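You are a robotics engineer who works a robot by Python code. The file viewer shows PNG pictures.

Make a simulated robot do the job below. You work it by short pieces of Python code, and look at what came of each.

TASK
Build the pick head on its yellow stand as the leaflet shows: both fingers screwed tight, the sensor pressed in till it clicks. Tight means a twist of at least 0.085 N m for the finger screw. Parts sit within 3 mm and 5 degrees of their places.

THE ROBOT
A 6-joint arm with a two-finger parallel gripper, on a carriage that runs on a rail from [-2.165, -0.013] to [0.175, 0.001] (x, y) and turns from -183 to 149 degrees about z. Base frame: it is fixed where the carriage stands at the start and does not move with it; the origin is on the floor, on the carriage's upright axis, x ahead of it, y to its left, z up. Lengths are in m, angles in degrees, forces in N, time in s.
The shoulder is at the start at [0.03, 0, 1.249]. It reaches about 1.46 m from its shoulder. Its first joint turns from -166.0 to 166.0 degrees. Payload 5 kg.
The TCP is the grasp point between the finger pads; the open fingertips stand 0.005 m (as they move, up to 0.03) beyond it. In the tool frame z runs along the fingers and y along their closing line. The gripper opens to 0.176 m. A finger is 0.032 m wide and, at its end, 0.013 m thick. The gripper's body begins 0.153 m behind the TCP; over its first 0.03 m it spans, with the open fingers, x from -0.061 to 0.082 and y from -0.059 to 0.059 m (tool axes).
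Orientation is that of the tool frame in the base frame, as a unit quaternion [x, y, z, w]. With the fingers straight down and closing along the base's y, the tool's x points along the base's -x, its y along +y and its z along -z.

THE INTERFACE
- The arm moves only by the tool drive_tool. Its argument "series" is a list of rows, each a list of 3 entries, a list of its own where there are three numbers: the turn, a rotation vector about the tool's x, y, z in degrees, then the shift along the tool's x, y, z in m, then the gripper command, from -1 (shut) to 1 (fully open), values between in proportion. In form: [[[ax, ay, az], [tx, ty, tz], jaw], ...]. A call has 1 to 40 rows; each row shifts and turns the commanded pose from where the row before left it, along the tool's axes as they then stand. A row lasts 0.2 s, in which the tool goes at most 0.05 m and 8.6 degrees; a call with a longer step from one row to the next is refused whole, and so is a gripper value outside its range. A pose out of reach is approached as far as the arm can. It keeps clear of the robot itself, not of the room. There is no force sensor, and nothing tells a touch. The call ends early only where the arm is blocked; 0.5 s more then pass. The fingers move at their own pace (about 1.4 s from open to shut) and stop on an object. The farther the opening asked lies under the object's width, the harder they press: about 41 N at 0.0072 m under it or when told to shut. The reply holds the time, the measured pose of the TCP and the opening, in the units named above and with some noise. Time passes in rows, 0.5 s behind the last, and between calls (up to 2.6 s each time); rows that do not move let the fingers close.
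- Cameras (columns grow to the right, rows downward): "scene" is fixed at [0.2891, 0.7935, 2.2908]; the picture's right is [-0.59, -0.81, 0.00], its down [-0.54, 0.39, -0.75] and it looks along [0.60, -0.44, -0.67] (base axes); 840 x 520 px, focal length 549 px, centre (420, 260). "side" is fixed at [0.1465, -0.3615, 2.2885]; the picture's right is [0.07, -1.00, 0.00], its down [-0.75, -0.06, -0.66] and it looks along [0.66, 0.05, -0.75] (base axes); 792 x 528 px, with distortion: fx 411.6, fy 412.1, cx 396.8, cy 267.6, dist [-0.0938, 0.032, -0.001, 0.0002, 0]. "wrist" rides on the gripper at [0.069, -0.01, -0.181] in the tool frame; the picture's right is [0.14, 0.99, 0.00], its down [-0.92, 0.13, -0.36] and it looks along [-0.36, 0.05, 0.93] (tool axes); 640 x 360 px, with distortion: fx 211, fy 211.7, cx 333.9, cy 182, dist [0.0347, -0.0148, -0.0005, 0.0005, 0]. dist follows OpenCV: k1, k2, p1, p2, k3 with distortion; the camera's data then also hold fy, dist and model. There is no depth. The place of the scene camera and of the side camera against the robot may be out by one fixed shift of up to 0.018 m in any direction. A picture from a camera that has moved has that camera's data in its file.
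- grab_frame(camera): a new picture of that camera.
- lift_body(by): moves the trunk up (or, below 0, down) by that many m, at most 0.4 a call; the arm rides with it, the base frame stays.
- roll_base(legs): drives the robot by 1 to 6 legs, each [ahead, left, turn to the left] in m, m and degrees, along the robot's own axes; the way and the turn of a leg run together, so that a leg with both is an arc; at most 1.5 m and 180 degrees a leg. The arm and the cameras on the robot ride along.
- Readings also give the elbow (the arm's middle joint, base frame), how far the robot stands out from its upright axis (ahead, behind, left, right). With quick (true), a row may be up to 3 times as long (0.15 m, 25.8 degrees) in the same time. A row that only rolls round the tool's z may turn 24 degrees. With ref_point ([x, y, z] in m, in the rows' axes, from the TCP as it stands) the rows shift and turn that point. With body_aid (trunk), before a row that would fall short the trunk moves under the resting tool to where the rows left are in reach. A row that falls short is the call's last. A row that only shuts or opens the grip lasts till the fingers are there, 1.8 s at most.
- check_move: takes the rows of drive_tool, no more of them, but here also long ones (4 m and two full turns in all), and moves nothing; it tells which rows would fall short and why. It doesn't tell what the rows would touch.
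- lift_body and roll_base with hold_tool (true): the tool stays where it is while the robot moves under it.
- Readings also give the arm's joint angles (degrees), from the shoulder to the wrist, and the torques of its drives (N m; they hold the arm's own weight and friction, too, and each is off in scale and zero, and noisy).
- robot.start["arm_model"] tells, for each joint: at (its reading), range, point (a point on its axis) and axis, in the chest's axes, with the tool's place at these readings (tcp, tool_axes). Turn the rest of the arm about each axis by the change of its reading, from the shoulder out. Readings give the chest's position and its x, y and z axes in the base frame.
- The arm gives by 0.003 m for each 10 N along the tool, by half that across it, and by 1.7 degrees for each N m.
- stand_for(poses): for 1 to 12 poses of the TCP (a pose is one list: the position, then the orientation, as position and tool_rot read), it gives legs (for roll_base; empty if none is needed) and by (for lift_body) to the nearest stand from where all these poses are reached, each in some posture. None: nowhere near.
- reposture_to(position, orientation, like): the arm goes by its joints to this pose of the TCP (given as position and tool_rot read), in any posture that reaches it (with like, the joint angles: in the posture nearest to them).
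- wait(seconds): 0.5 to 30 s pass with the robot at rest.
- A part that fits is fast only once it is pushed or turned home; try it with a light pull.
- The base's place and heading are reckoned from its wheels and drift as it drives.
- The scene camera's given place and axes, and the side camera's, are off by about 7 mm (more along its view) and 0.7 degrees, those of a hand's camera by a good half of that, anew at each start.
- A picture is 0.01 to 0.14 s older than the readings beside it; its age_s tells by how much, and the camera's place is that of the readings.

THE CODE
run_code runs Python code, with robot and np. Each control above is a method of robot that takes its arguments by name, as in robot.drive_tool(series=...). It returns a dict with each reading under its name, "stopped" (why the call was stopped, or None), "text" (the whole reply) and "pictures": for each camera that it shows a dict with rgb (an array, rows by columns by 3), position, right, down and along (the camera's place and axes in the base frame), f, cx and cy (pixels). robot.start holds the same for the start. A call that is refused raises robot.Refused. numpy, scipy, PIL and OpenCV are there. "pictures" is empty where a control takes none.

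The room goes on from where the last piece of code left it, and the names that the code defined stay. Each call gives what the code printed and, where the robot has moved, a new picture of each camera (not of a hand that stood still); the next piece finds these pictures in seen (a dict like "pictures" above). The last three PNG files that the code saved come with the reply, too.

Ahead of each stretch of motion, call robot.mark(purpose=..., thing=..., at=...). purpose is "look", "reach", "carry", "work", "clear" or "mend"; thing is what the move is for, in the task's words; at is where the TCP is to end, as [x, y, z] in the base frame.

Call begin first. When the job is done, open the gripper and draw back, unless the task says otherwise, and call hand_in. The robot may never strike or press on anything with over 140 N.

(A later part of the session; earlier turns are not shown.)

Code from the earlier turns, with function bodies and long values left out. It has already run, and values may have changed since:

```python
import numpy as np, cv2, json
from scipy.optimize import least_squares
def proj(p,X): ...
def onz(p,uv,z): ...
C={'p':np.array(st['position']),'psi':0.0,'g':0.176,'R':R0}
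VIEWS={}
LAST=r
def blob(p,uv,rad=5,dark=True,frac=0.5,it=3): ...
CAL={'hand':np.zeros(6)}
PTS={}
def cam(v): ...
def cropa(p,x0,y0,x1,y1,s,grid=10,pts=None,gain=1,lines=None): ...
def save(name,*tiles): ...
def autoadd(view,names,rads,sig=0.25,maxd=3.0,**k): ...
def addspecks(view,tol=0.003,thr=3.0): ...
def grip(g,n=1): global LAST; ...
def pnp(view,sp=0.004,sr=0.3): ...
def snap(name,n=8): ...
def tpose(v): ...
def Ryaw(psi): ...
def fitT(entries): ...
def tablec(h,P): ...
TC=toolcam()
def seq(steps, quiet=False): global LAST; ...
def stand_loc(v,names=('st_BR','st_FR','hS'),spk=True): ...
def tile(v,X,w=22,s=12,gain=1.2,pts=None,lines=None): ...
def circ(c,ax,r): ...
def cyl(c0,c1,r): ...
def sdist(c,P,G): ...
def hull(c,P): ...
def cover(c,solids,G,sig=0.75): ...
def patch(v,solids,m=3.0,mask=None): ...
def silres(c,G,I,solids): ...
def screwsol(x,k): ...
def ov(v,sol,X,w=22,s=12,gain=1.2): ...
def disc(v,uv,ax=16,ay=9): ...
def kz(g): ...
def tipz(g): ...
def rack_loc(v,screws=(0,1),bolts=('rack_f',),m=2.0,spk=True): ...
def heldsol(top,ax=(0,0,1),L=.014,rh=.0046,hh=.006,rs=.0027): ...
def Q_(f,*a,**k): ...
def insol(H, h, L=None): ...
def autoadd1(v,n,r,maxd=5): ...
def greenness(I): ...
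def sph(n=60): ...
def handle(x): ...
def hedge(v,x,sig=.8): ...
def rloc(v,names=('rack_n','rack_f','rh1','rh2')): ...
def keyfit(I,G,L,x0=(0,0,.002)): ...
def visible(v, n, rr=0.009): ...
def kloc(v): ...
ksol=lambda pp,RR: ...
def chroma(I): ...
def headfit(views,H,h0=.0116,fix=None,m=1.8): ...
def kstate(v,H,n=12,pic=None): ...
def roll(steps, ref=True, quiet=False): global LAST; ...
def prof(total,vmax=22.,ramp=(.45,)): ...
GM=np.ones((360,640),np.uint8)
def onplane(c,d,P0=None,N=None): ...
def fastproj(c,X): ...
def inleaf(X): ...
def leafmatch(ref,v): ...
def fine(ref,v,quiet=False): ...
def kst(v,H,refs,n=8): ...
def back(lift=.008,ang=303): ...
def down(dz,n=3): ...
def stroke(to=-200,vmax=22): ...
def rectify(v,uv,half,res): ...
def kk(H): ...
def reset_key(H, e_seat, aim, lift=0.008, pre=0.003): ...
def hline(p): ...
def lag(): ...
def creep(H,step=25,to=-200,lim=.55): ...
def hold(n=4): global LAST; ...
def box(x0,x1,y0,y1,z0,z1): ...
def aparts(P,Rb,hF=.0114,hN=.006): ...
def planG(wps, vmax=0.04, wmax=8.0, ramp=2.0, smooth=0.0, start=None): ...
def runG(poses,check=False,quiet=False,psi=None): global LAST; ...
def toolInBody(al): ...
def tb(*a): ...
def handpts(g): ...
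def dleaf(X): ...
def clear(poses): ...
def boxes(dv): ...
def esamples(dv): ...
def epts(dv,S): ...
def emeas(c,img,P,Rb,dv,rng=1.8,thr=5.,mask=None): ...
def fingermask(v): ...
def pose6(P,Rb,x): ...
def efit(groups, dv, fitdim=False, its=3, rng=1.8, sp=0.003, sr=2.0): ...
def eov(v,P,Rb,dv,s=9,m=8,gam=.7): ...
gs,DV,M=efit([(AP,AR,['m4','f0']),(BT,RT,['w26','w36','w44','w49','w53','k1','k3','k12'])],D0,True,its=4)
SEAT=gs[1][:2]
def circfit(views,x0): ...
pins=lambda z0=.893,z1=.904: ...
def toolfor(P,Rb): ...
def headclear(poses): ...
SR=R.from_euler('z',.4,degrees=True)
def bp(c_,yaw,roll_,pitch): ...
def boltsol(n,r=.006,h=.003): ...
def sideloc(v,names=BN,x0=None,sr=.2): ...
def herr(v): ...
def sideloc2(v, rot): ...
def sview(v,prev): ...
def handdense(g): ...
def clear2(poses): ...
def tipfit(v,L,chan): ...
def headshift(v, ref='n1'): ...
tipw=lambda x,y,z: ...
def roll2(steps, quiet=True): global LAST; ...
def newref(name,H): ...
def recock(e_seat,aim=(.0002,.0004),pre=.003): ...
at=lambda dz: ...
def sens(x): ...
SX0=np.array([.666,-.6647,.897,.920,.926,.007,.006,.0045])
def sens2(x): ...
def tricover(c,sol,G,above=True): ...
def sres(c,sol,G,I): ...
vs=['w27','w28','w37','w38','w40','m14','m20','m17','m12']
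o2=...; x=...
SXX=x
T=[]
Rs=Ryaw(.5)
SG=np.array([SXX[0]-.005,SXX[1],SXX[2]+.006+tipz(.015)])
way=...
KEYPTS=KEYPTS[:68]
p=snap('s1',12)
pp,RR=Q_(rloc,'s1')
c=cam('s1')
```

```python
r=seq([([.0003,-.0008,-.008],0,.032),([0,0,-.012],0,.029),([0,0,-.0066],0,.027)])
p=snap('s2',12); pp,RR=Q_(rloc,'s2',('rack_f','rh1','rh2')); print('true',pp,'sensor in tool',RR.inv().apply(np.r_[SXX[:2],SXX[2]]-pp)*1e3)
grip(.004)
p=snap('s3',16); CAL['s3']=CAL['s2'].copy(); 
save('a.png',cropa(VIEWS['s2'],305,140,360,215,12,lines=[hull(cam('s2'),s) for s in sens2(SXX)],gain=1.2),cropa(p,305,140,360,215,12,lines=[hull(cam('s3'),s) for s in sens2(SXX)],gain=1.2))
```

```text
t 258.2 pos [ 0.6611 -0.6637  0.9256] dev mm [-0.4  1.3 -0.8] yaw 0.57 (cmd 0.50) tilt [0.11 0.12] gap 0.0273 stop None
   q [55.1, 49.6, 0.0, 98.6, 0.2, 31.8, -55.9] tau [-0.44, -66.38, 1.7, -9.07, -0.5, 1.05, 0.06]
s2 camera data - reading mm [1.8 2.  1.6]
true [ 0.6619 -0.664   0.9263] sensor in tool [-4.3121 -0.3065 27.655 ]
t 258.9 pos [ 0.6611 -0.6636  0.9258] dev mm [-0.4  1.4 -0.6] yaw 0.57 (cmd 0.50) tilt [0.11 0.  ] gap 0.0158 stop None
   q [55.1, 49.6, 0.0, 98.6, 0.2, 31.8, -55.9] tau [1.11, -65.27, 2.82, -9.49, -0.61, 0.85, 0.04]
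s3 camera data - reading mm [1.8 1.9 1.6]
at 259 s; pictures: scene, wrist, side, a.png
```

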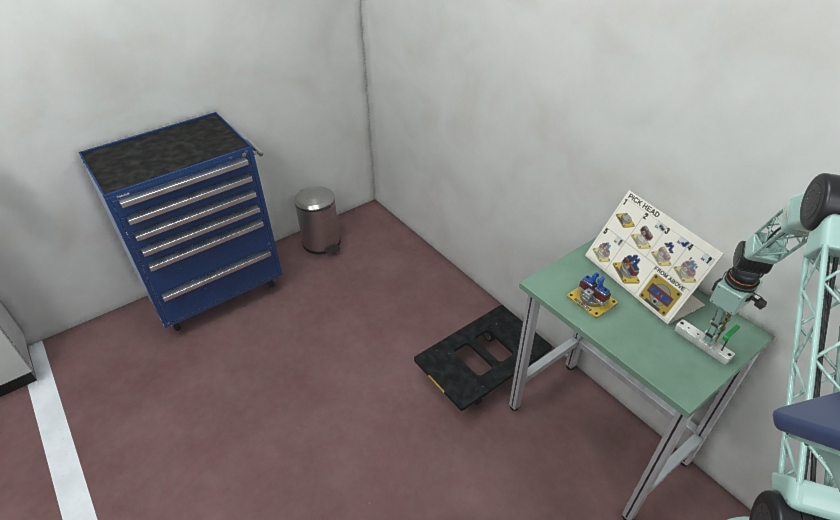

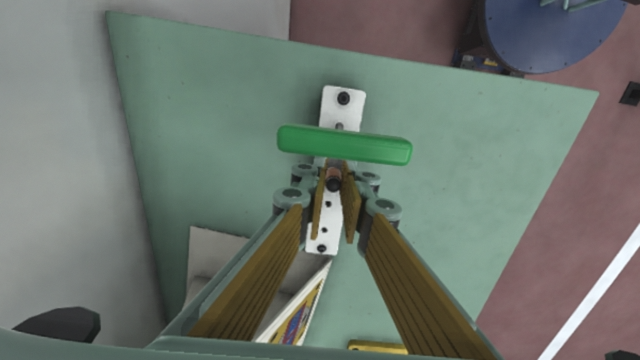

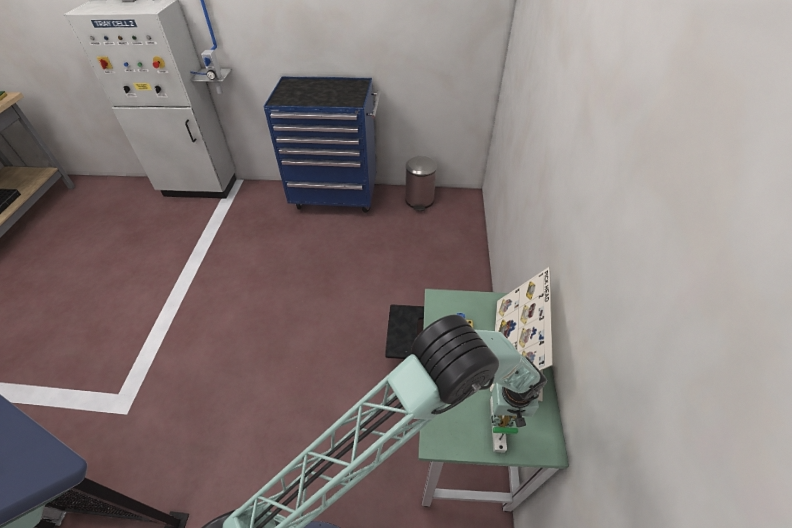

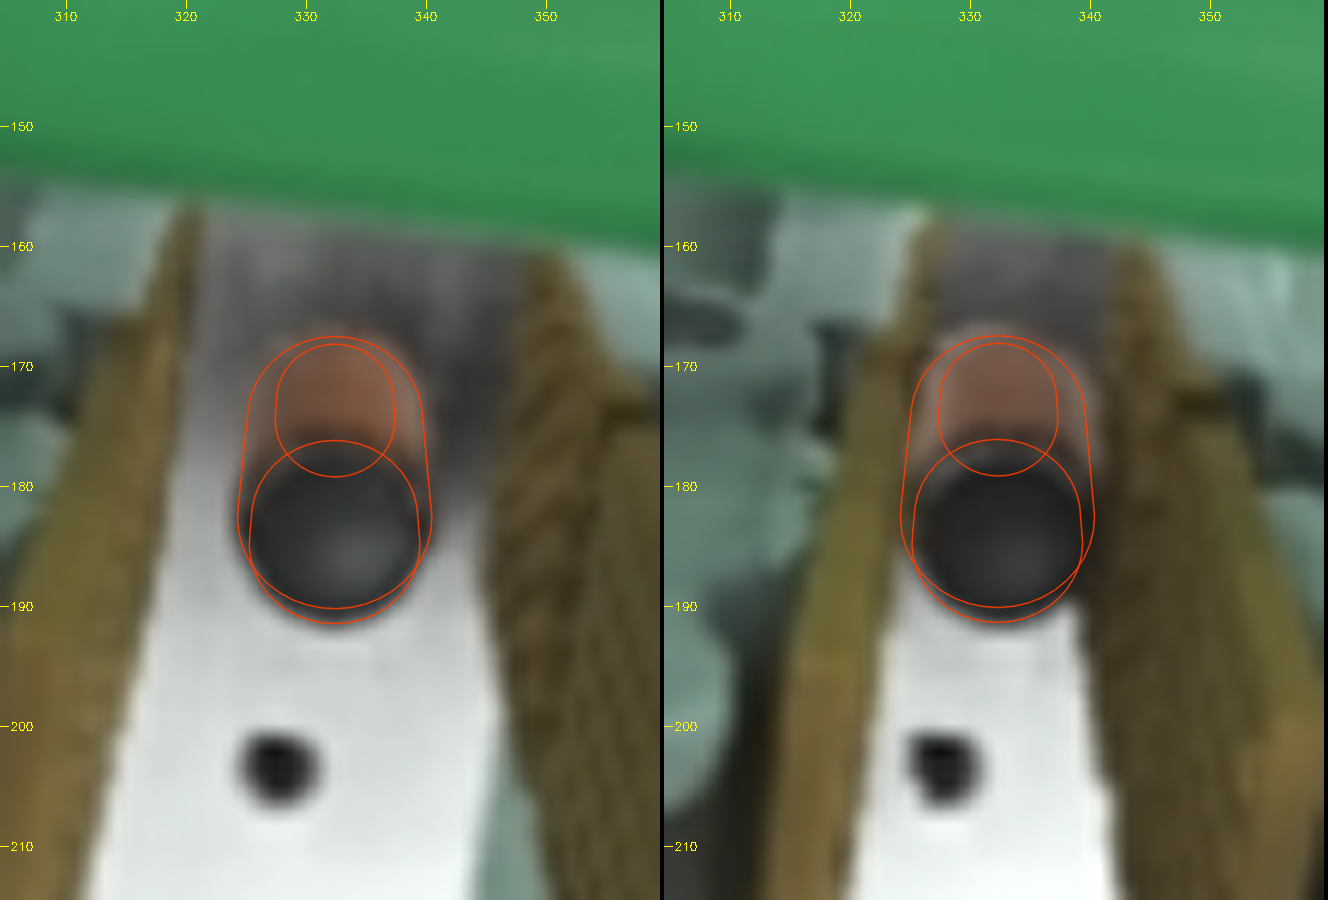

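```python
pp,RR=tpose('s2'); GS=.004
ST=np.array([-.0042,0,.0277])   # centre of the orange body's lower face, tool axes
Rb_=Ryaw(-90); HS=PTS['hS']+[.0004,.0003,0]; print(PTS['hS'])
hov=np.r_[(HS-Rb_.apply(ST))[:2],1.002]
robot.mark(purpose='carry',thing='sensor to its bracket on the pick head',at=[float(x) for x in HS-Rb_.apply(ST)])
p0=C['p'].copy()
way=planG([(p0+[0,0,.032],C['R'],GS),(np.array([.70,-.64,.99]),Ryaw(-6),GS),(np.array([.97,-.49,1.02]),Ryaw(-86),GS),(hov+[-.012,.003,.01],Rb_,GS),(hov,Rb_,GS)],smooth=.6,vmax=.036)
clear2([(a,b,.016) for a,b,_ in way])
r=runG(way,psi=-90.)
p=snap('s4',16)
save('a.png',cropa(p,250,70,420,230,8,pts=proj(cam('s4'),np.array([PTS[n] for n in('st_BR','st_FR','st_FL','st_BL','hS')]))))
```

```text
[ 1.0378 -0.4973  0.9268]
[ 0.662 -0.665  0.935] g 0.016 leaf 90 bench 50 head 314 key/sensor 16
[ 0.667 -0.662  0.958] g 0.016 leaf 92 bench 73 head 309 key/sensor 22
[ 0.687 -0.648  0.979] g 0.016 leaf 93 bench 95 head 288 key/sensor 40
[ 0.712 -0.633  0.991] g 0.016 leaf 81 bench 106 head 262 key/sensor 63
[ 0.738 -0.619  0.994] g 0.016 leaf 74 bench 110 head 232 key/sensor 85
[ 0.764 -0.604  0.997] g 0.016 leaf 74 bench 112 head 204 key/sensor 108
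[ 0.79 -0.59  1.  ] g 0.016 leaf 83 bench 115 head 176 key/sensor 132
[ 0.816 -0.575  1.003] g 0.016 leaf 98 bench 118 head 149 key/sensor 158
[ 0.842 -0.561  1.006] g 0.016 leaf 115 bench 121 head 126 key/sensor 183
[ 0.869 -0.546  1.009] g 0.016 leaf 132 bench 124 head 102 key/sensor 210
[ 0.895 -0.532  1.012] g 0.016 leaf 150 bench 127 head 80 key/sensor 239
[ 0.921 -0.517  1.015] g 0.016 leaf 168 bench 130 head 62 key/sensor 269
[ 0.947 -0.503  1.017] g 0.016 leaf 186 bench 133 head 51 key/sensor 296
[ 0.975 -0.492  1.019] g 0.016 leaf 201 bench 134 head 31 key/sensor 324
[ 1.008 -0.49   1.014] g 0.016 leaf 205 bench 130 head 17 key/sensor 354
[ 1.032 -0.491  1.007] g 0.016 leaf 204 bench 123 head 13 key/sensor 373
[ 1.038 -0.493  1.002] g 0.016 leaf 200 bench 117 head 11 key/sensor 378
t 262.8 pos [ 1.0379 -0.4897  1.0007] dev mm [-0.3  3.1 -1.3] yaw -90.08 (cmd -90.00) tilt [ 0.24 -0.08] gap 0.0158 stop None
   q [30.4, 56.1, 0.0, 70.0, 0.1, 53.7, 59.7] tau [0.22, -74.3, 0.62, -14.92, -0.45, 1.12, 0.05]
s4 camera data - reading mm [2.8 2.1 0.3]
at 263 s; pictures: scene, wrist, side, a.png
```

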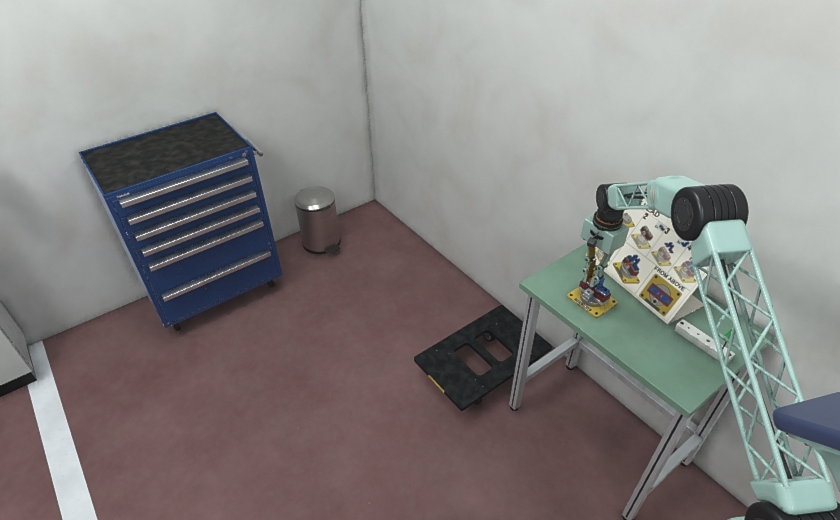

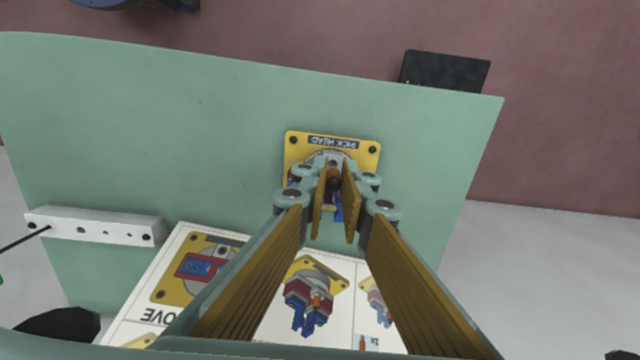

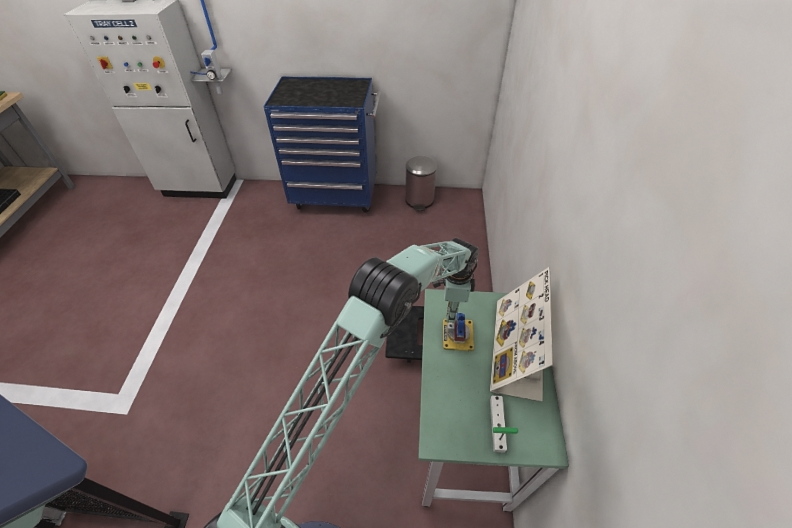

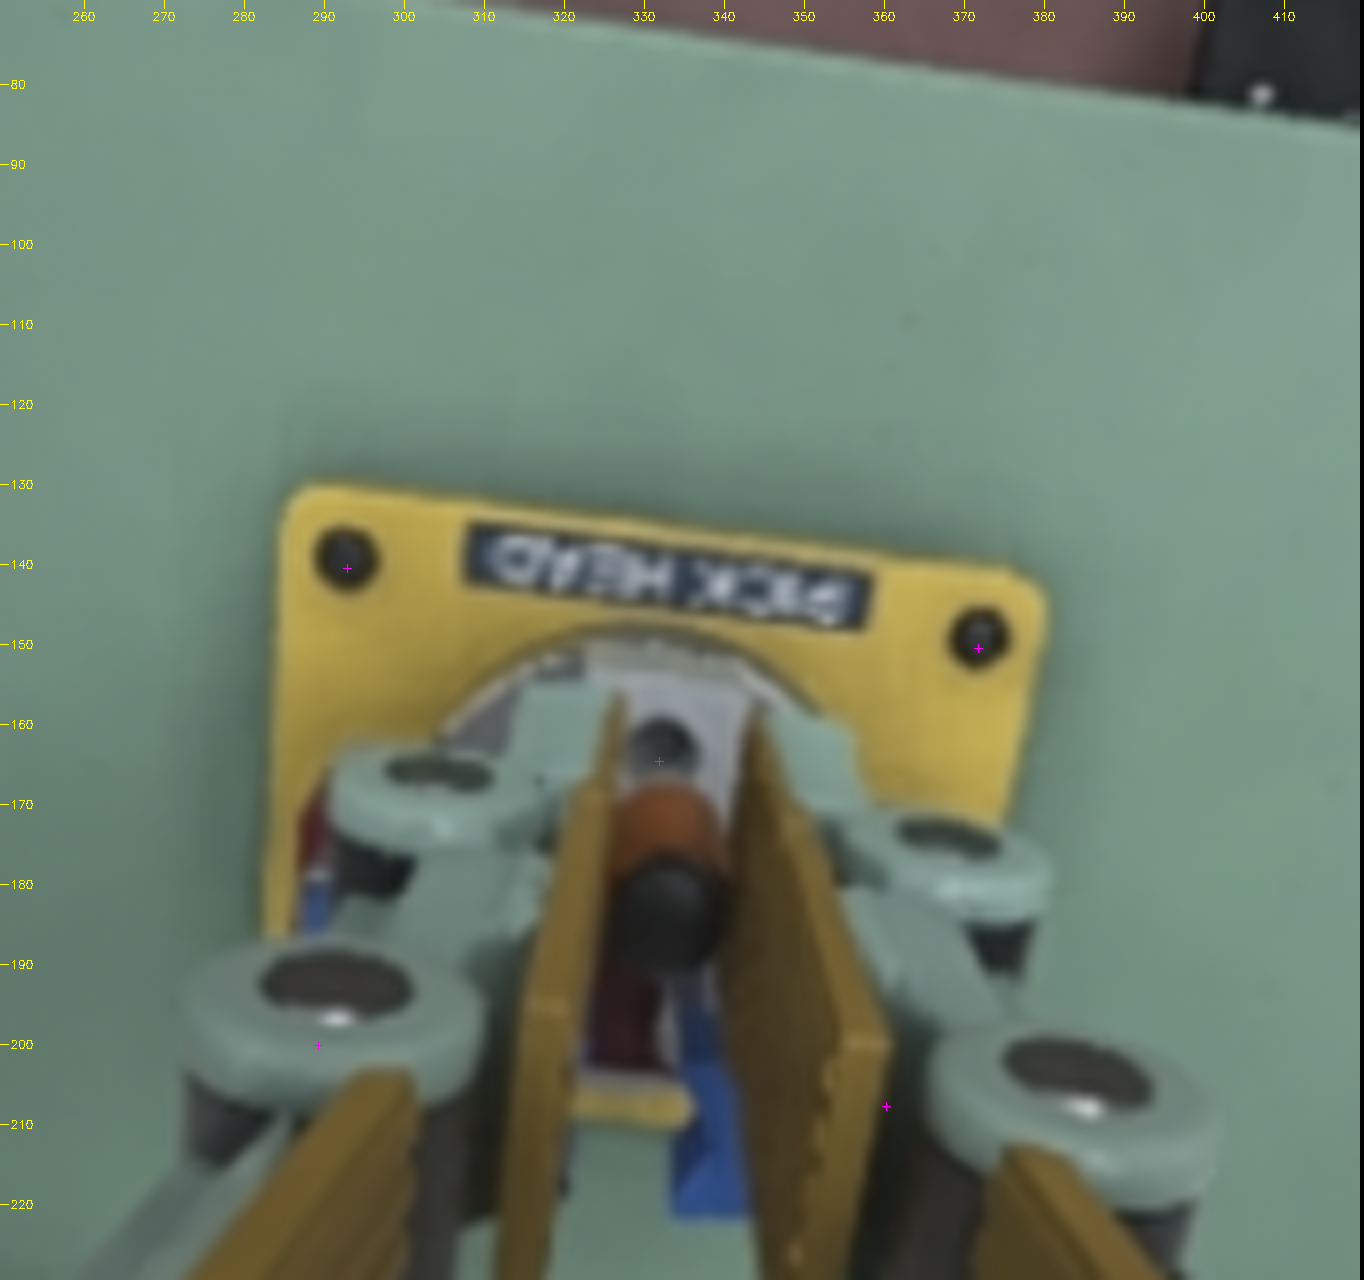

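```python
def sloc(v):
    for k in range(2):
        Q_(autoadd,v,['st_FR','st_FL','rack_f','rh1','rh2'],[.009,.009,.0085,.007,.007],maxd=4); Q_(pnp,v,.0015,.06)
    try: Q_(addspecks,v,.0015,2.0)
    except Exception: pass
    pnp(v,.0015,.06); return tpose(v)
def sintool(st,L=.0135): a=lambda z:st+[0,0,z]; return [cyl(a(0),a(-.0234),.008),cyl(a(-.0234),a(-.0288),.007),cyl(a(0),a(L),.005)]
p=snap('s4',24); pp,RR=sloc('s4'); c=cam('s4')
print('true-cmd',np.round((pp-C['p'])*1e3,2),(RR*C['R'].inv()).as_rotvec(degrees=True),'sensor-hole',np.round((pp+RR.apply(ST)-HS)*1e3,2))
save('a.png',cropa(p,318,146,348,196,24,gain=1.5,lines=[hull(TC,s) for s in sintool(ST)]+[proj(c,circ(HS,[0,0,1],.006))]),cropa(p,318,146,348,196,24,gain=1.5))
# where the hole was in the last views with the key
for v in('n1','k15','k18'):
    c_=cam(v); u=proj(c_,PTS['hS']); print(v,onz(c_,blob(VIEWS[v],u,7),PTS['hS'][2]).round(4))
```

```text
s4 camera data - reading mm [2.8 2.1 0.3]
s4 29 pts; shift (base) mm [ 0.41 -1.02  0.32] rot (base) deg [-0.11  0.   -0.06] rms 0.17
true-cmd [-0.02  1.77 -0.85] [-0.085  -0.2092 -0.1124] sensor-hole [ 0.08  1.73 46.65]
n1 [ 1.0371 -0.4969  0.9268]
k15 [ 1.0375 -0.4969  0.9268]
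k18 [ 1.037  -0.4966  0.9268]
at 263 s; pictures: a.png
```

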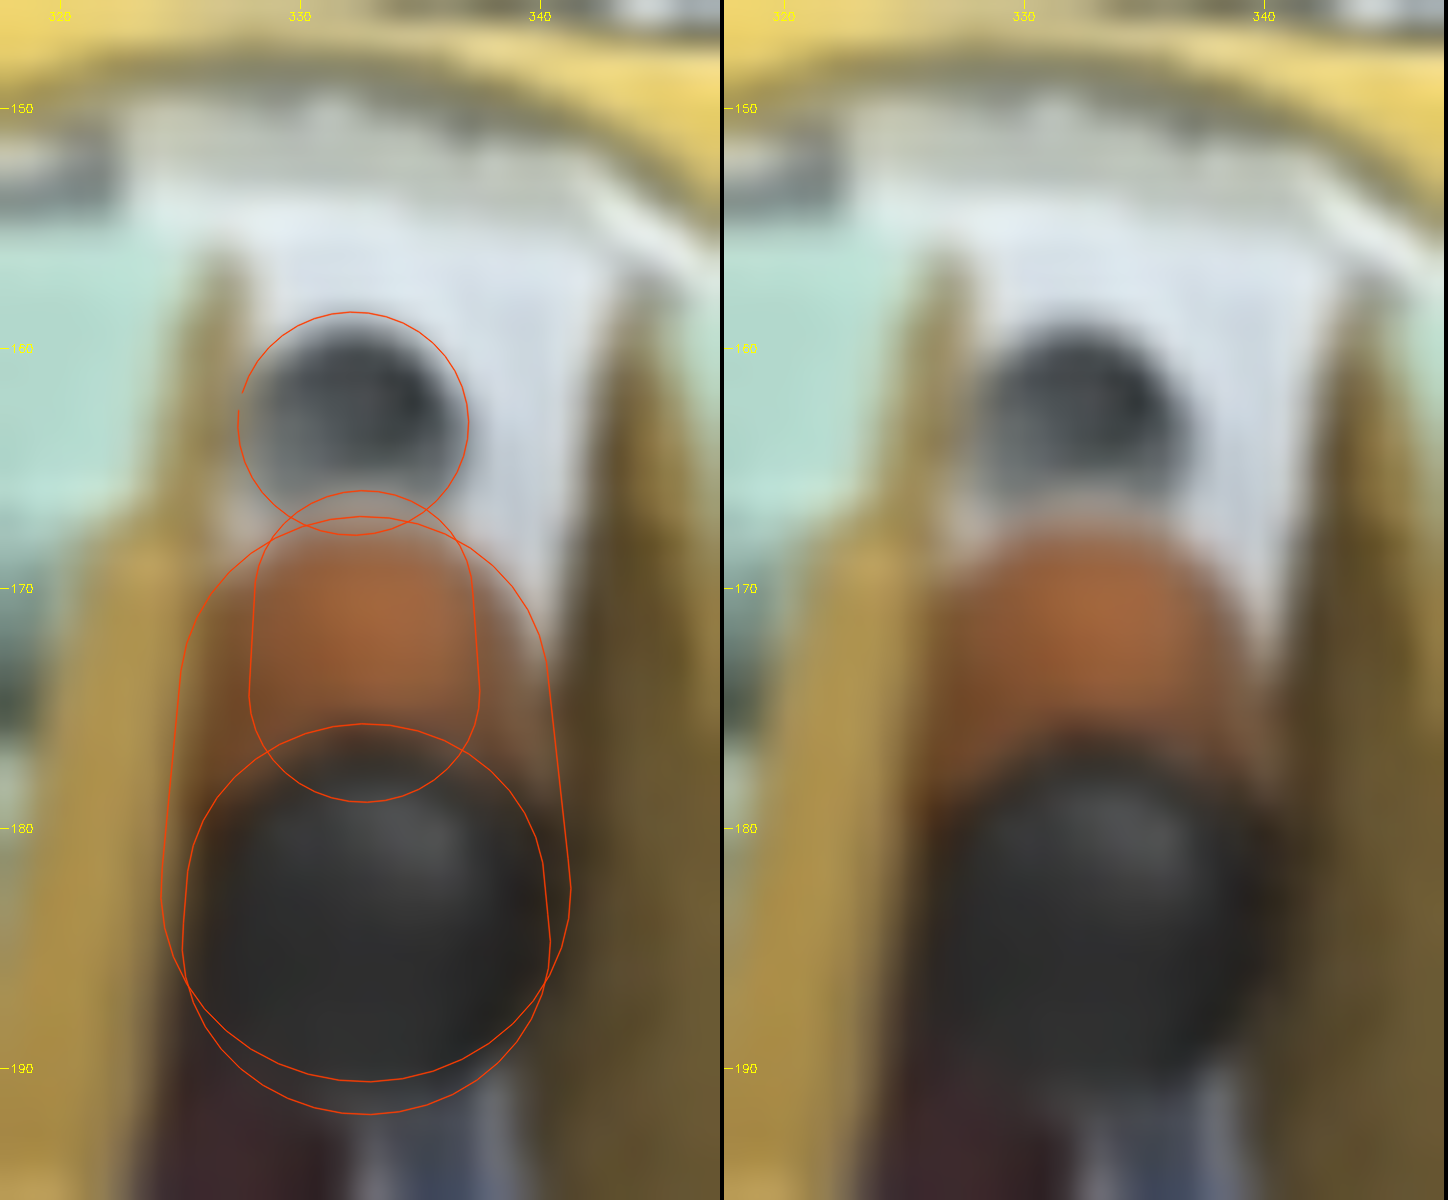

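```python
HS=HS+[-.0001,-.0002,0]; C['p']=pp.copy(); C['R']=RR
ats=lambda dz,dx=0,dy=0:(HS+[dx,dy,dz]-Rb_.apply(ST),Rb_,GS)
r=runG([ats(.041,0,.0006),ats(.030),ats(.021),ats(.018)],psi=-90.)
def sview2(v):
    p=Q_(snap,v,16); pp,RR=Q_(sloc,v); c=cam(v); e=pp+RR.apply(ST)-HS
    a=VIEWS['s4']['f32'][170:192,324:342]; b=p['f32'][170:192,324:342]
    print(v,'sensor-hole',np.round(e*1e3,2),'true-cmd',np.round((pp-C['p'])*1e3,2),np.round((RR*C['R'].inv()).as_rotvec(degrees=True),2),'tau',LAST['joint torques'],'gap',LAST['finger_gap'])
    save('a.png',cropa(p,312,140,354,196,20,gain=1.5,lines=[hull(TC,s) for s in sintool(ST)]+[proj(c,circ(HS,[0,0,1],.0057))]),cropa(p,312,140,354,196,20,gain=1.5)); return e,pp,RR
e,pp,RR=sview2('s5')
```

```text
t 263.9 pos [ 1.0388 -0.4931  0.9732] dev mm [ 0.7 -0.1  0.7] yaw -90.08 (cmd -90.00) tilt [ 0.24 -0.08] gap 0.0158 stop None
   q [30.5, 57.6, 0.0, 70.1, 0.0, 52.0, 59.5] tau [0.71, -74.65, 1.97, -13.76, -0.41, 0.7, -0.18]
s5 sensor-hole [ 0.11  0.04 19.5 ] true-cmd [0.03 0.09 1.49] [-0.11 -0.18 -0.08] tau [0.71, -74.65, 1.97, -13.76, -0.41, 0.7, -0.18] gap 0.0158
at 264 s; pictures: scene, wrist, side, a.png
```

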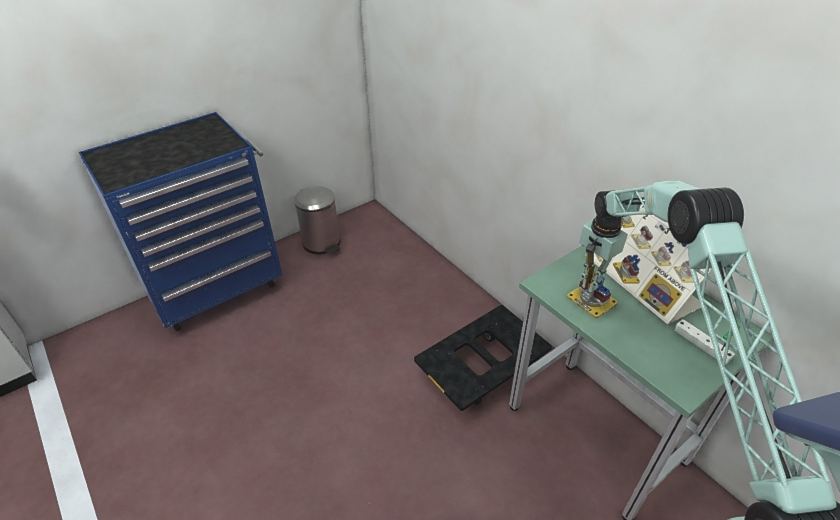

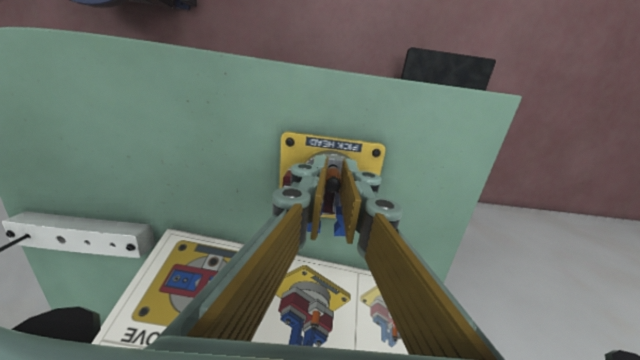

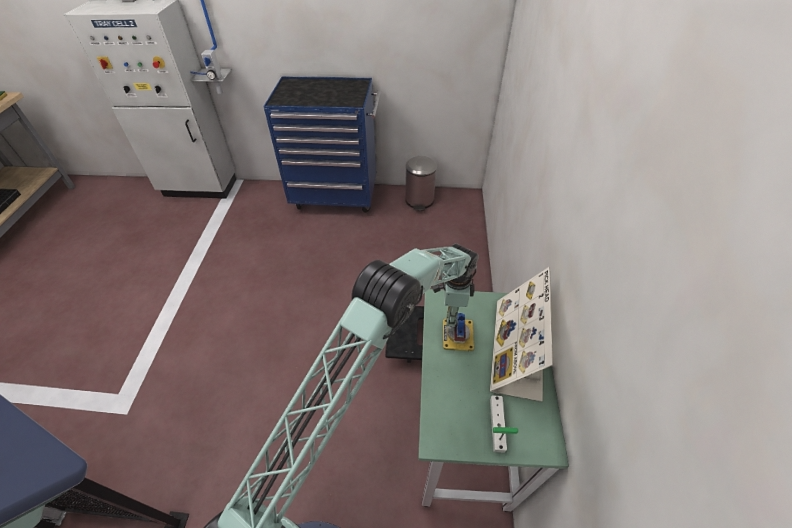

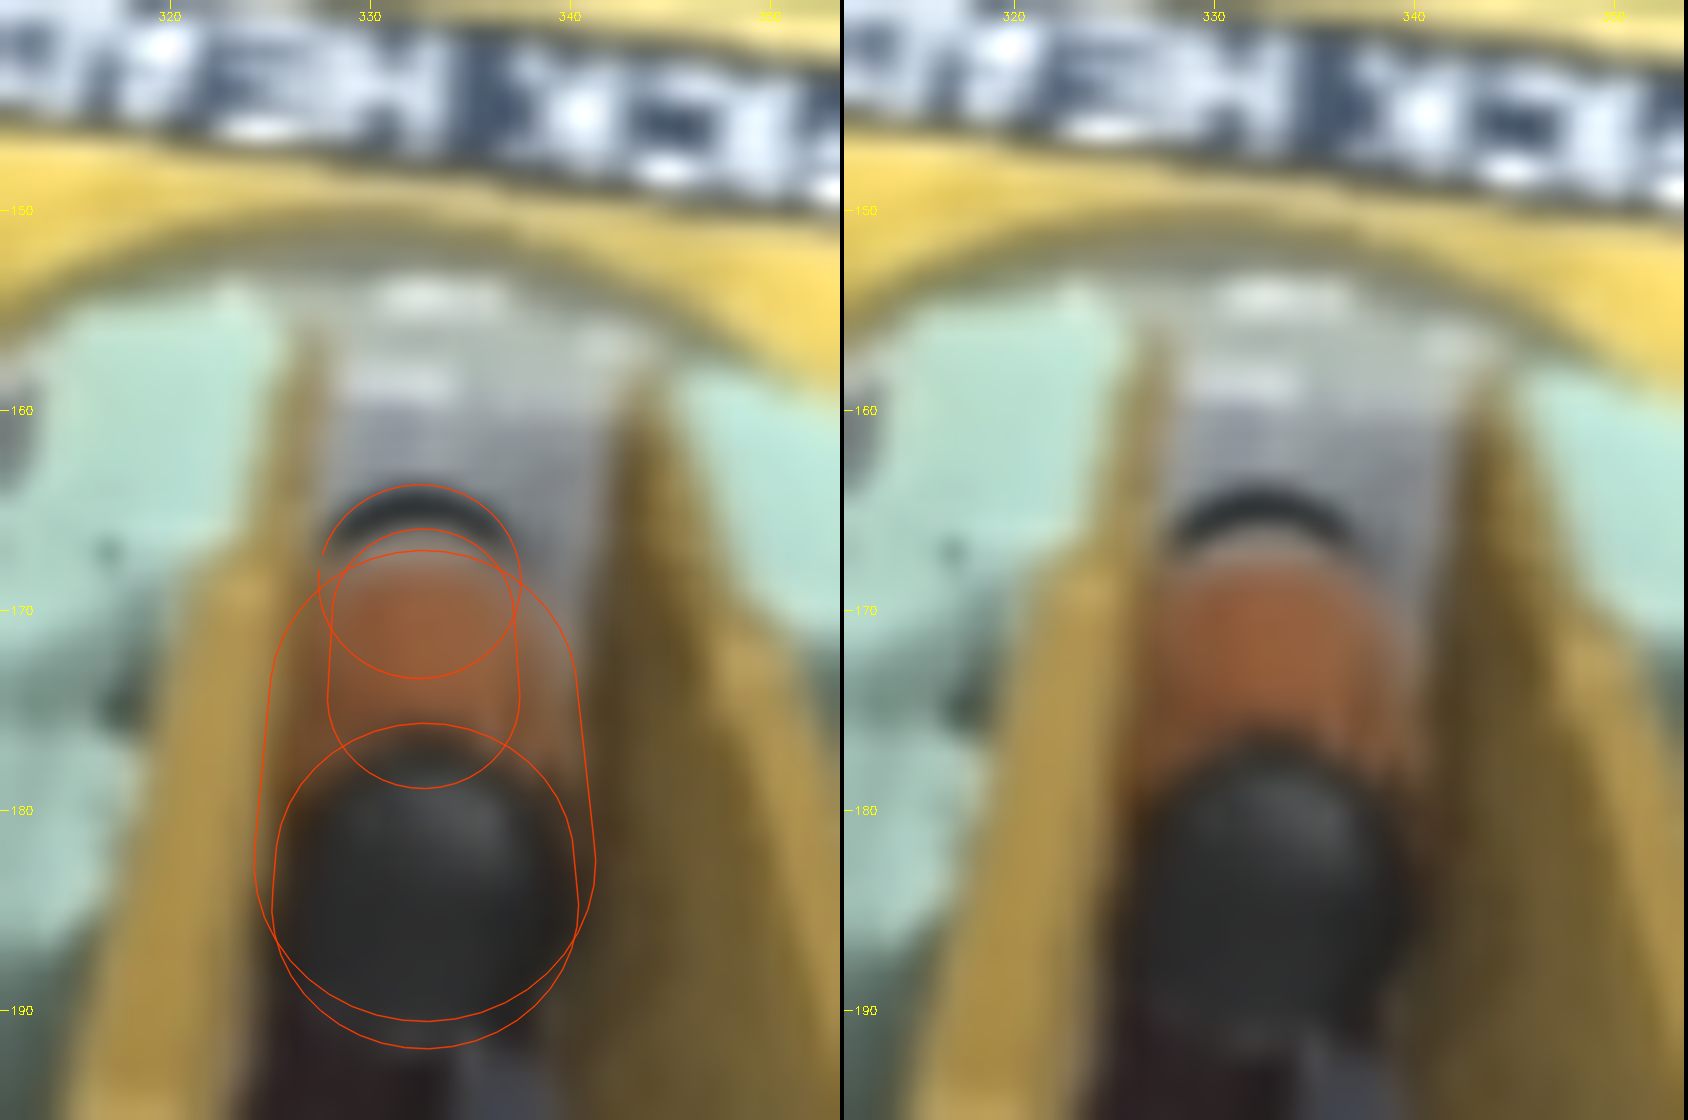

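```python
robot.mark(purpose='work',thing='sensor: press into the bracket till it clicks',at=[float(x) for x in HS-Rb_.apply(ST)])
r=seq([([0,0,-.005],0,GS),([0,0,-.005],0,GS),([0,0,-.003],0,GS)])
e,pp,RR=sview2('s6')
```

```text
t 264.8 pos [ 1.0393 -0.4918  0.961 ] dev mm [1.2 1.2 1.5] yaw -90.08 (cmd -90.00) tilt [ 0.16 -0.  ] gap 0.0158 stop None
   q [30.5, 58.4, 0.0, 70.1, 0.1, 51.4, 59.5] tau [-0.35, -74.96, 0.91, -14.14, -0.62, 0.68, -0.1]
s6 sensor-hole [ 0.39 -0.22  6.68] true-cmd [ 0.34 -0.2   1.68] [-0.05 -0.13 -0.08] tau [-0.35, -74.96, 0.91, -14.14, -0.62, 0.68, -0.1] gap 0.0158
at 265 s; pictures: scene, wrist, side, a.png
```

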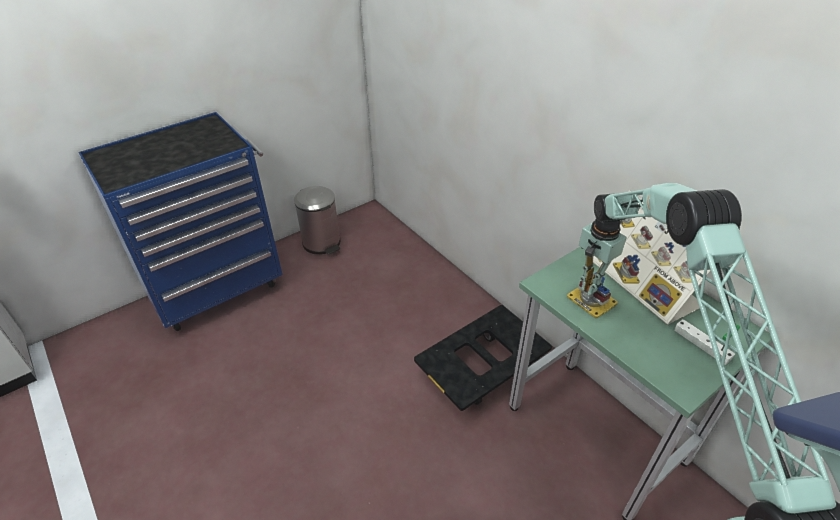

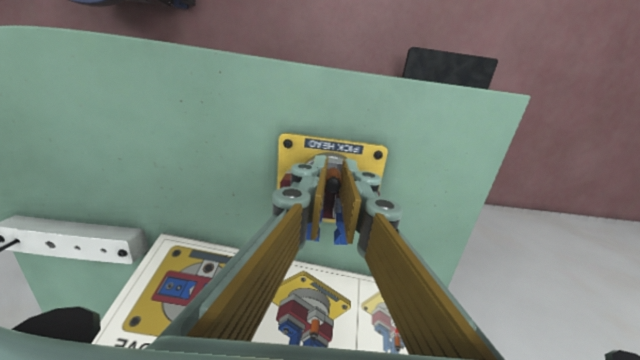

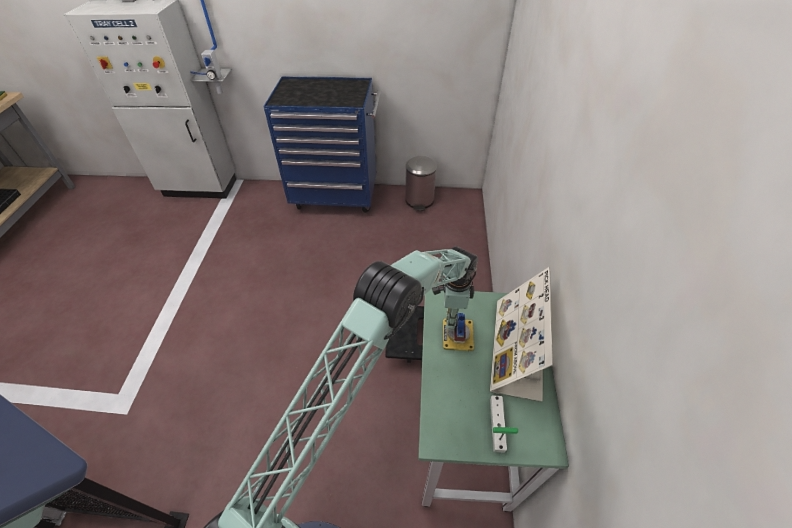

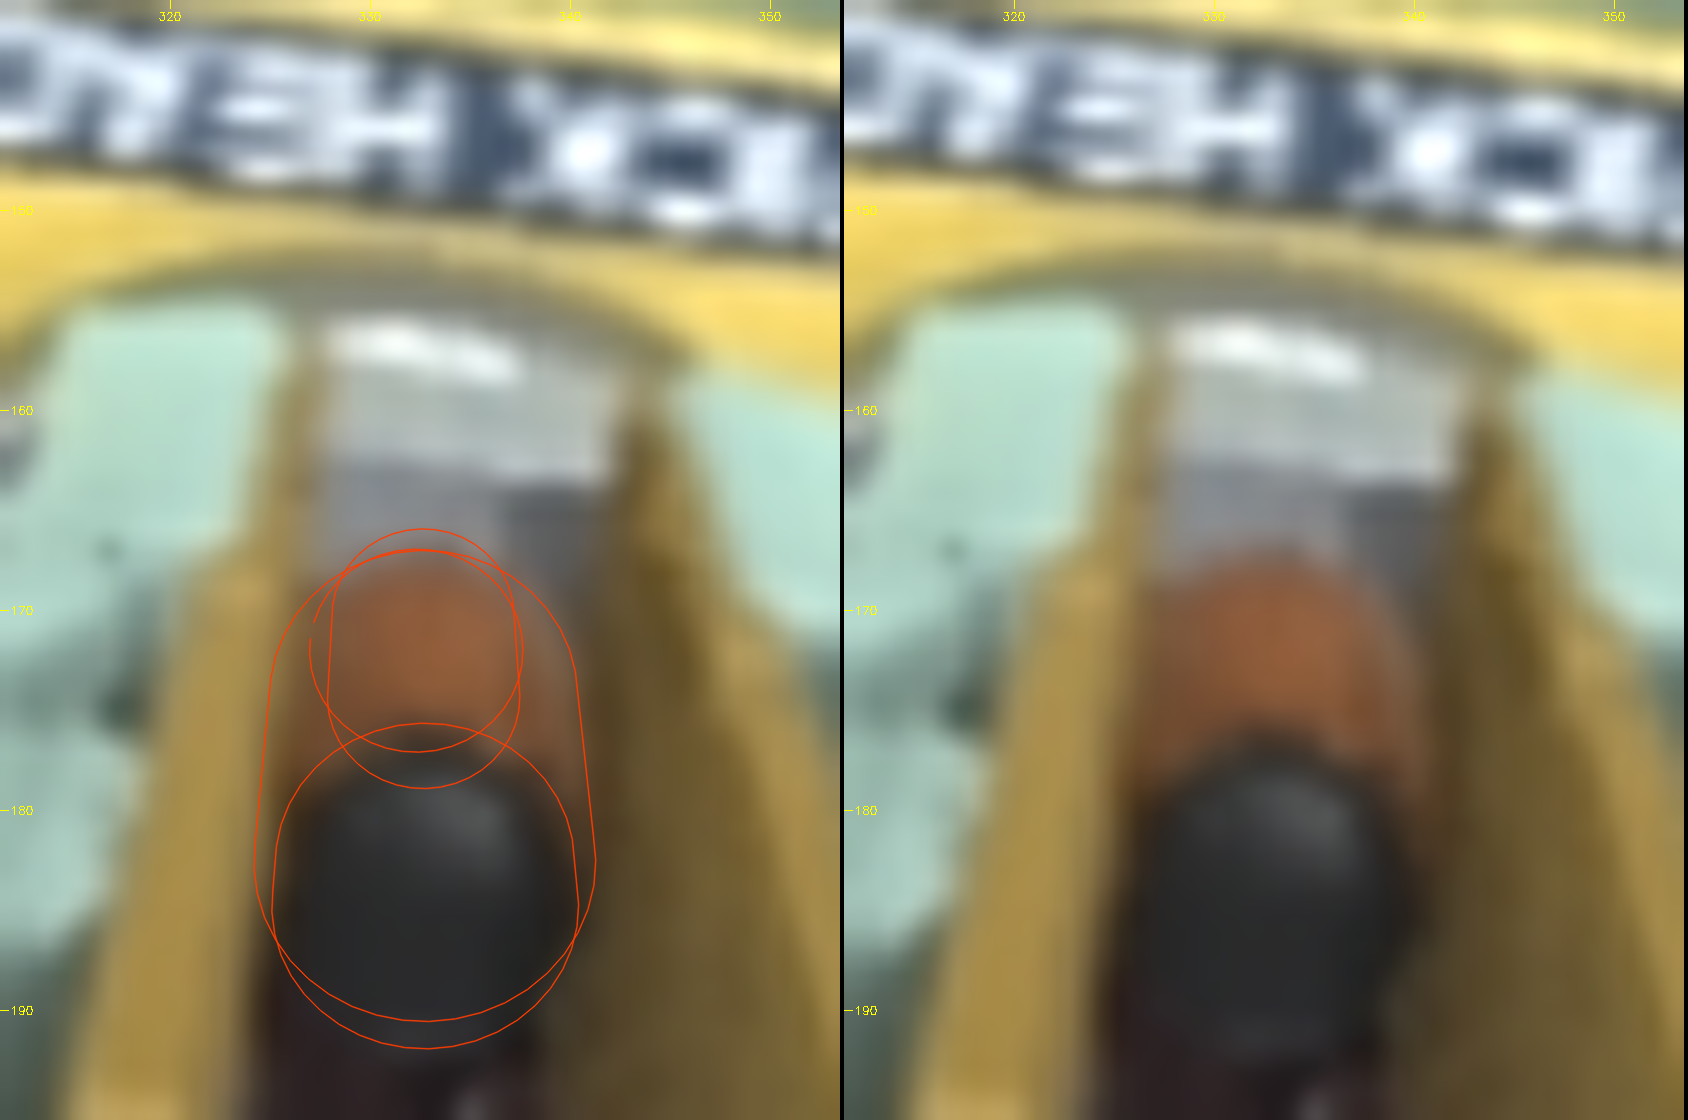

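```python
GMK=GM.copy(); GM=np.ones((360,640),np.uint8)*GMK.max()
cv2.fillPoly(GM,[np.array([(176,345),(271,205),(270,180),(310,150),(360,150),(404,190),(405,215),(508,360),(396,360),(358,247),(302,247),(254,345)]),np.array([(0,300),(104,300),(104,333),(640,345),(640,360),(0,360)])],0)
def sview3(v):
    p=Q_(snap,v,16); Q_(sloc,v); pp,RR=fine('s6',v); c=cam(v); e=pp+RR.apply(ST)-HS
    a=VIEWS['s6']['f32'][165:194,322:344,0].astype(np.float32); b=p['f32'][165:194,322:344,0].astype(np.float32)
    col=lambda q:(q['f32'][171:182,330:336,0]-q['f32'][171:182,330:336,2]).mean(1); edge=lambda w:np.interp(-(w[:2].mean()+w[-2:].mean())/2,-np.minimum.accumulate(w),np.arange(171,182))
    print(v,'sensor-hole',np.round(e*1e3,2),'true-cmd',np.round((pp-C['p'])*1e3,2),np.round((RR*C['R'].inv()).as_rotvec(degrees=True),2),'tau',LAST['joint torques'],'gap',LAST['finger_gap'],'cap edge v %.2f (was %.2f)'%(edge(col(p)),edge(col(VIEWS['s6']))))
    hp=[SEAT[0]+[-.0006,.0005,-.001]+SR.apply(box(*(b*1e3).ravel())) for b in boxes(DV)[[1,2,5,9]]]
    save('a.png',cropa(p,275,125,395,250,8,gain=1.3,lines=[hull(c,s) for s in hp]),cropa(VIEWS['s6'],275,125,395,250,8,gain=1.3,lines=[hull(cam('s6'),s) for s in hp])); return e,pp,RR
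r=seq([([-.0002,0,-.003],0,GS),([0,0,-.003],0,GS),([0,0,-.002],0,GS),([0,0,-.0012],0,GS)])
e,pp,RR=sview3('s7')
```

```text
t 265.7 pos [ 1.0379 -0.4929  0.9573] dev mm [-0.   0.1  7. ] yaw -90.08 (cmd -90.00) tilt [ 0.24 -0.08] gap 0.0158 stop None
   q [30.5, 58.6, 0.0, 70.2, 0.0, 51.0, 59.5] tau [2.71, -65.32, 1.4, -10.3, -0.9, 0.46, -0.16]
  fine s7 42 pts, median px 0.07
s7 sensor-hole [ 0.22 -0.1   2.63] true-cmd [ 0.37 -0.09  6.83] [-0.02 -0.12 -0.07] tau [2.71, -65.32, 1.4, -10.3, -0.9, 0.46, -0.16] gap 0.0158 cap edge v 176.31 (was 176.31)
at 266 s; pictures: scene, wrist, side, a.png
```

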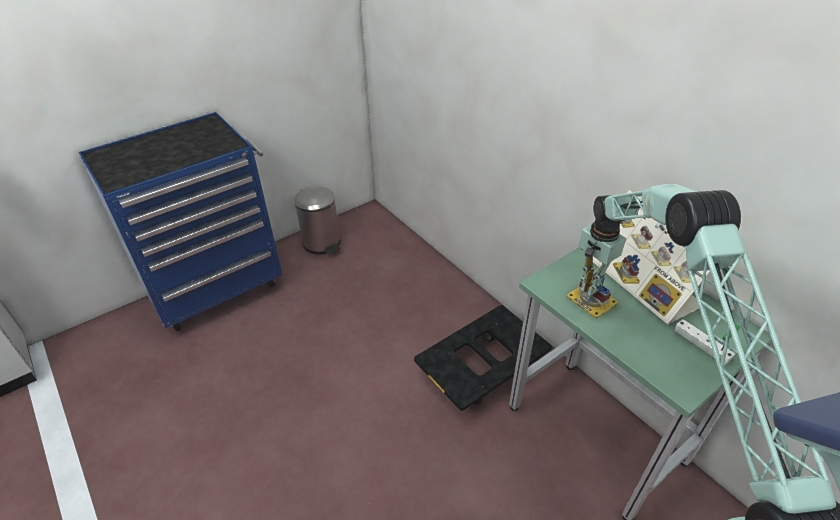

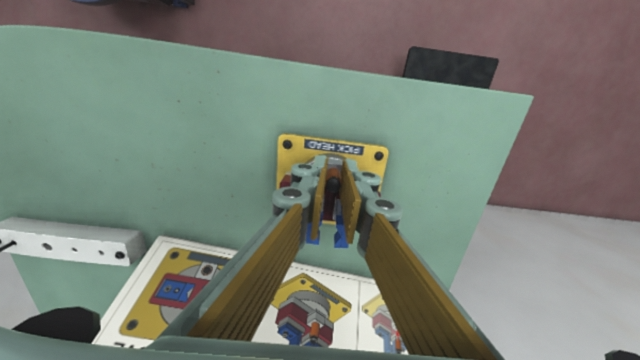

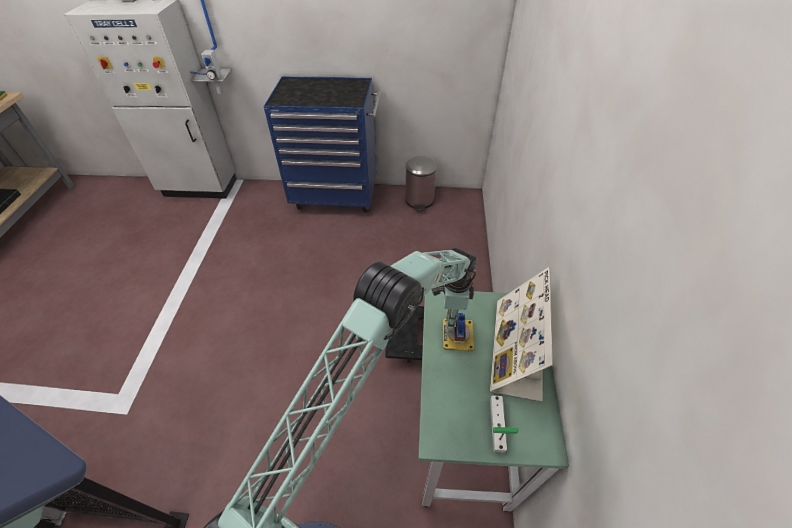

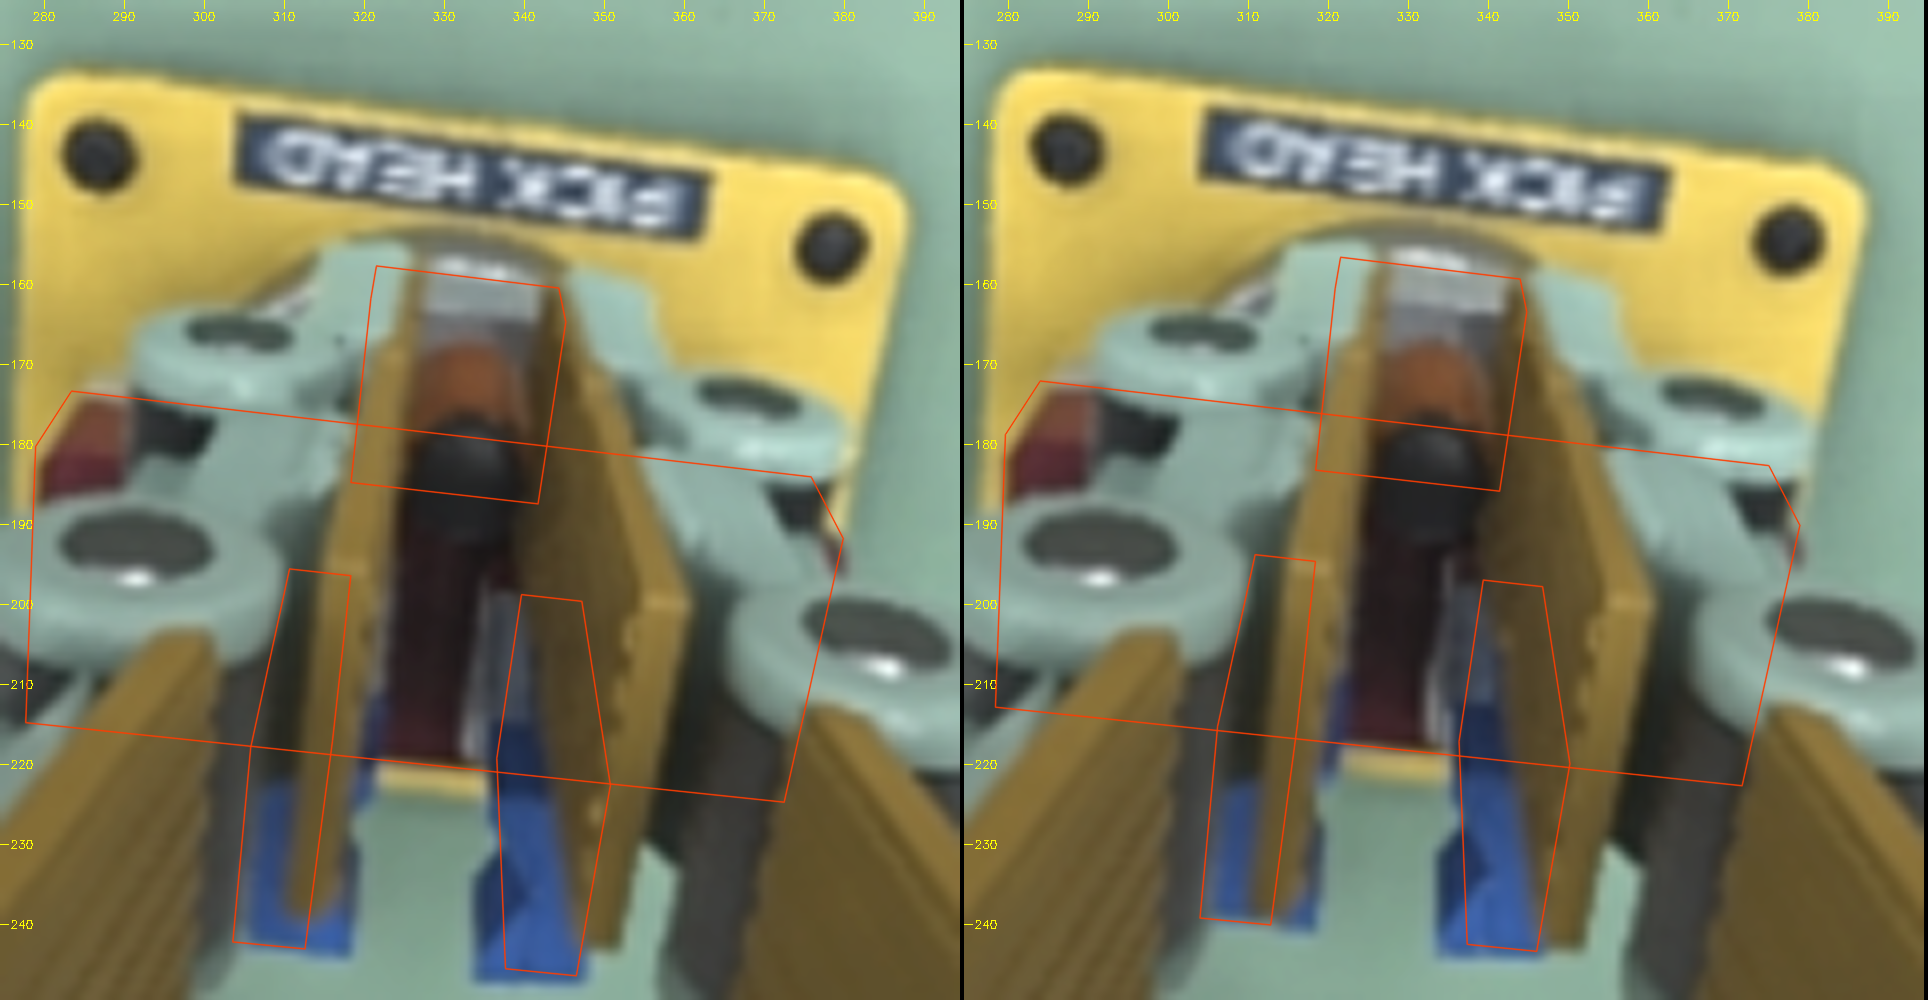

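```python
r=seq([([0,0,-.002],0,GS),([0,0,-.002],0,GS),([0,0,-.001],0,GS)])
e,pp,RR=sview3('s8')
```

```text
t 266.5 pos [ 1.0379 -0.4926  0.9572] dev mm [-0.   0.4 11.9] yaw -90.16 (cmd -90.00) tilt [ 0.24 -0.24] gap 0.0158 stop None
   q [30.4, 58.7, 0.0, 70.2, -0.2, 50.9, 59.8] tau [0.93, -57.96, 0.92, -9.91, -0.27, -0.63, -0.25]
  fine s8 44 pts, median px 0.04
s8 sensor-hole [0.19 0.06 2.5 ] true-cmd [ 0.31  0.18 11.68] [-0.25 -0.17 -0.07] tau [0.93, -57.96, 0.92, -9.91, -0.27, -0.63, -0.25] gap 0.0158 cap edge v 176.24 (was 176.31)
at 267 s; pictures: scene, wrist, side, a.png
```

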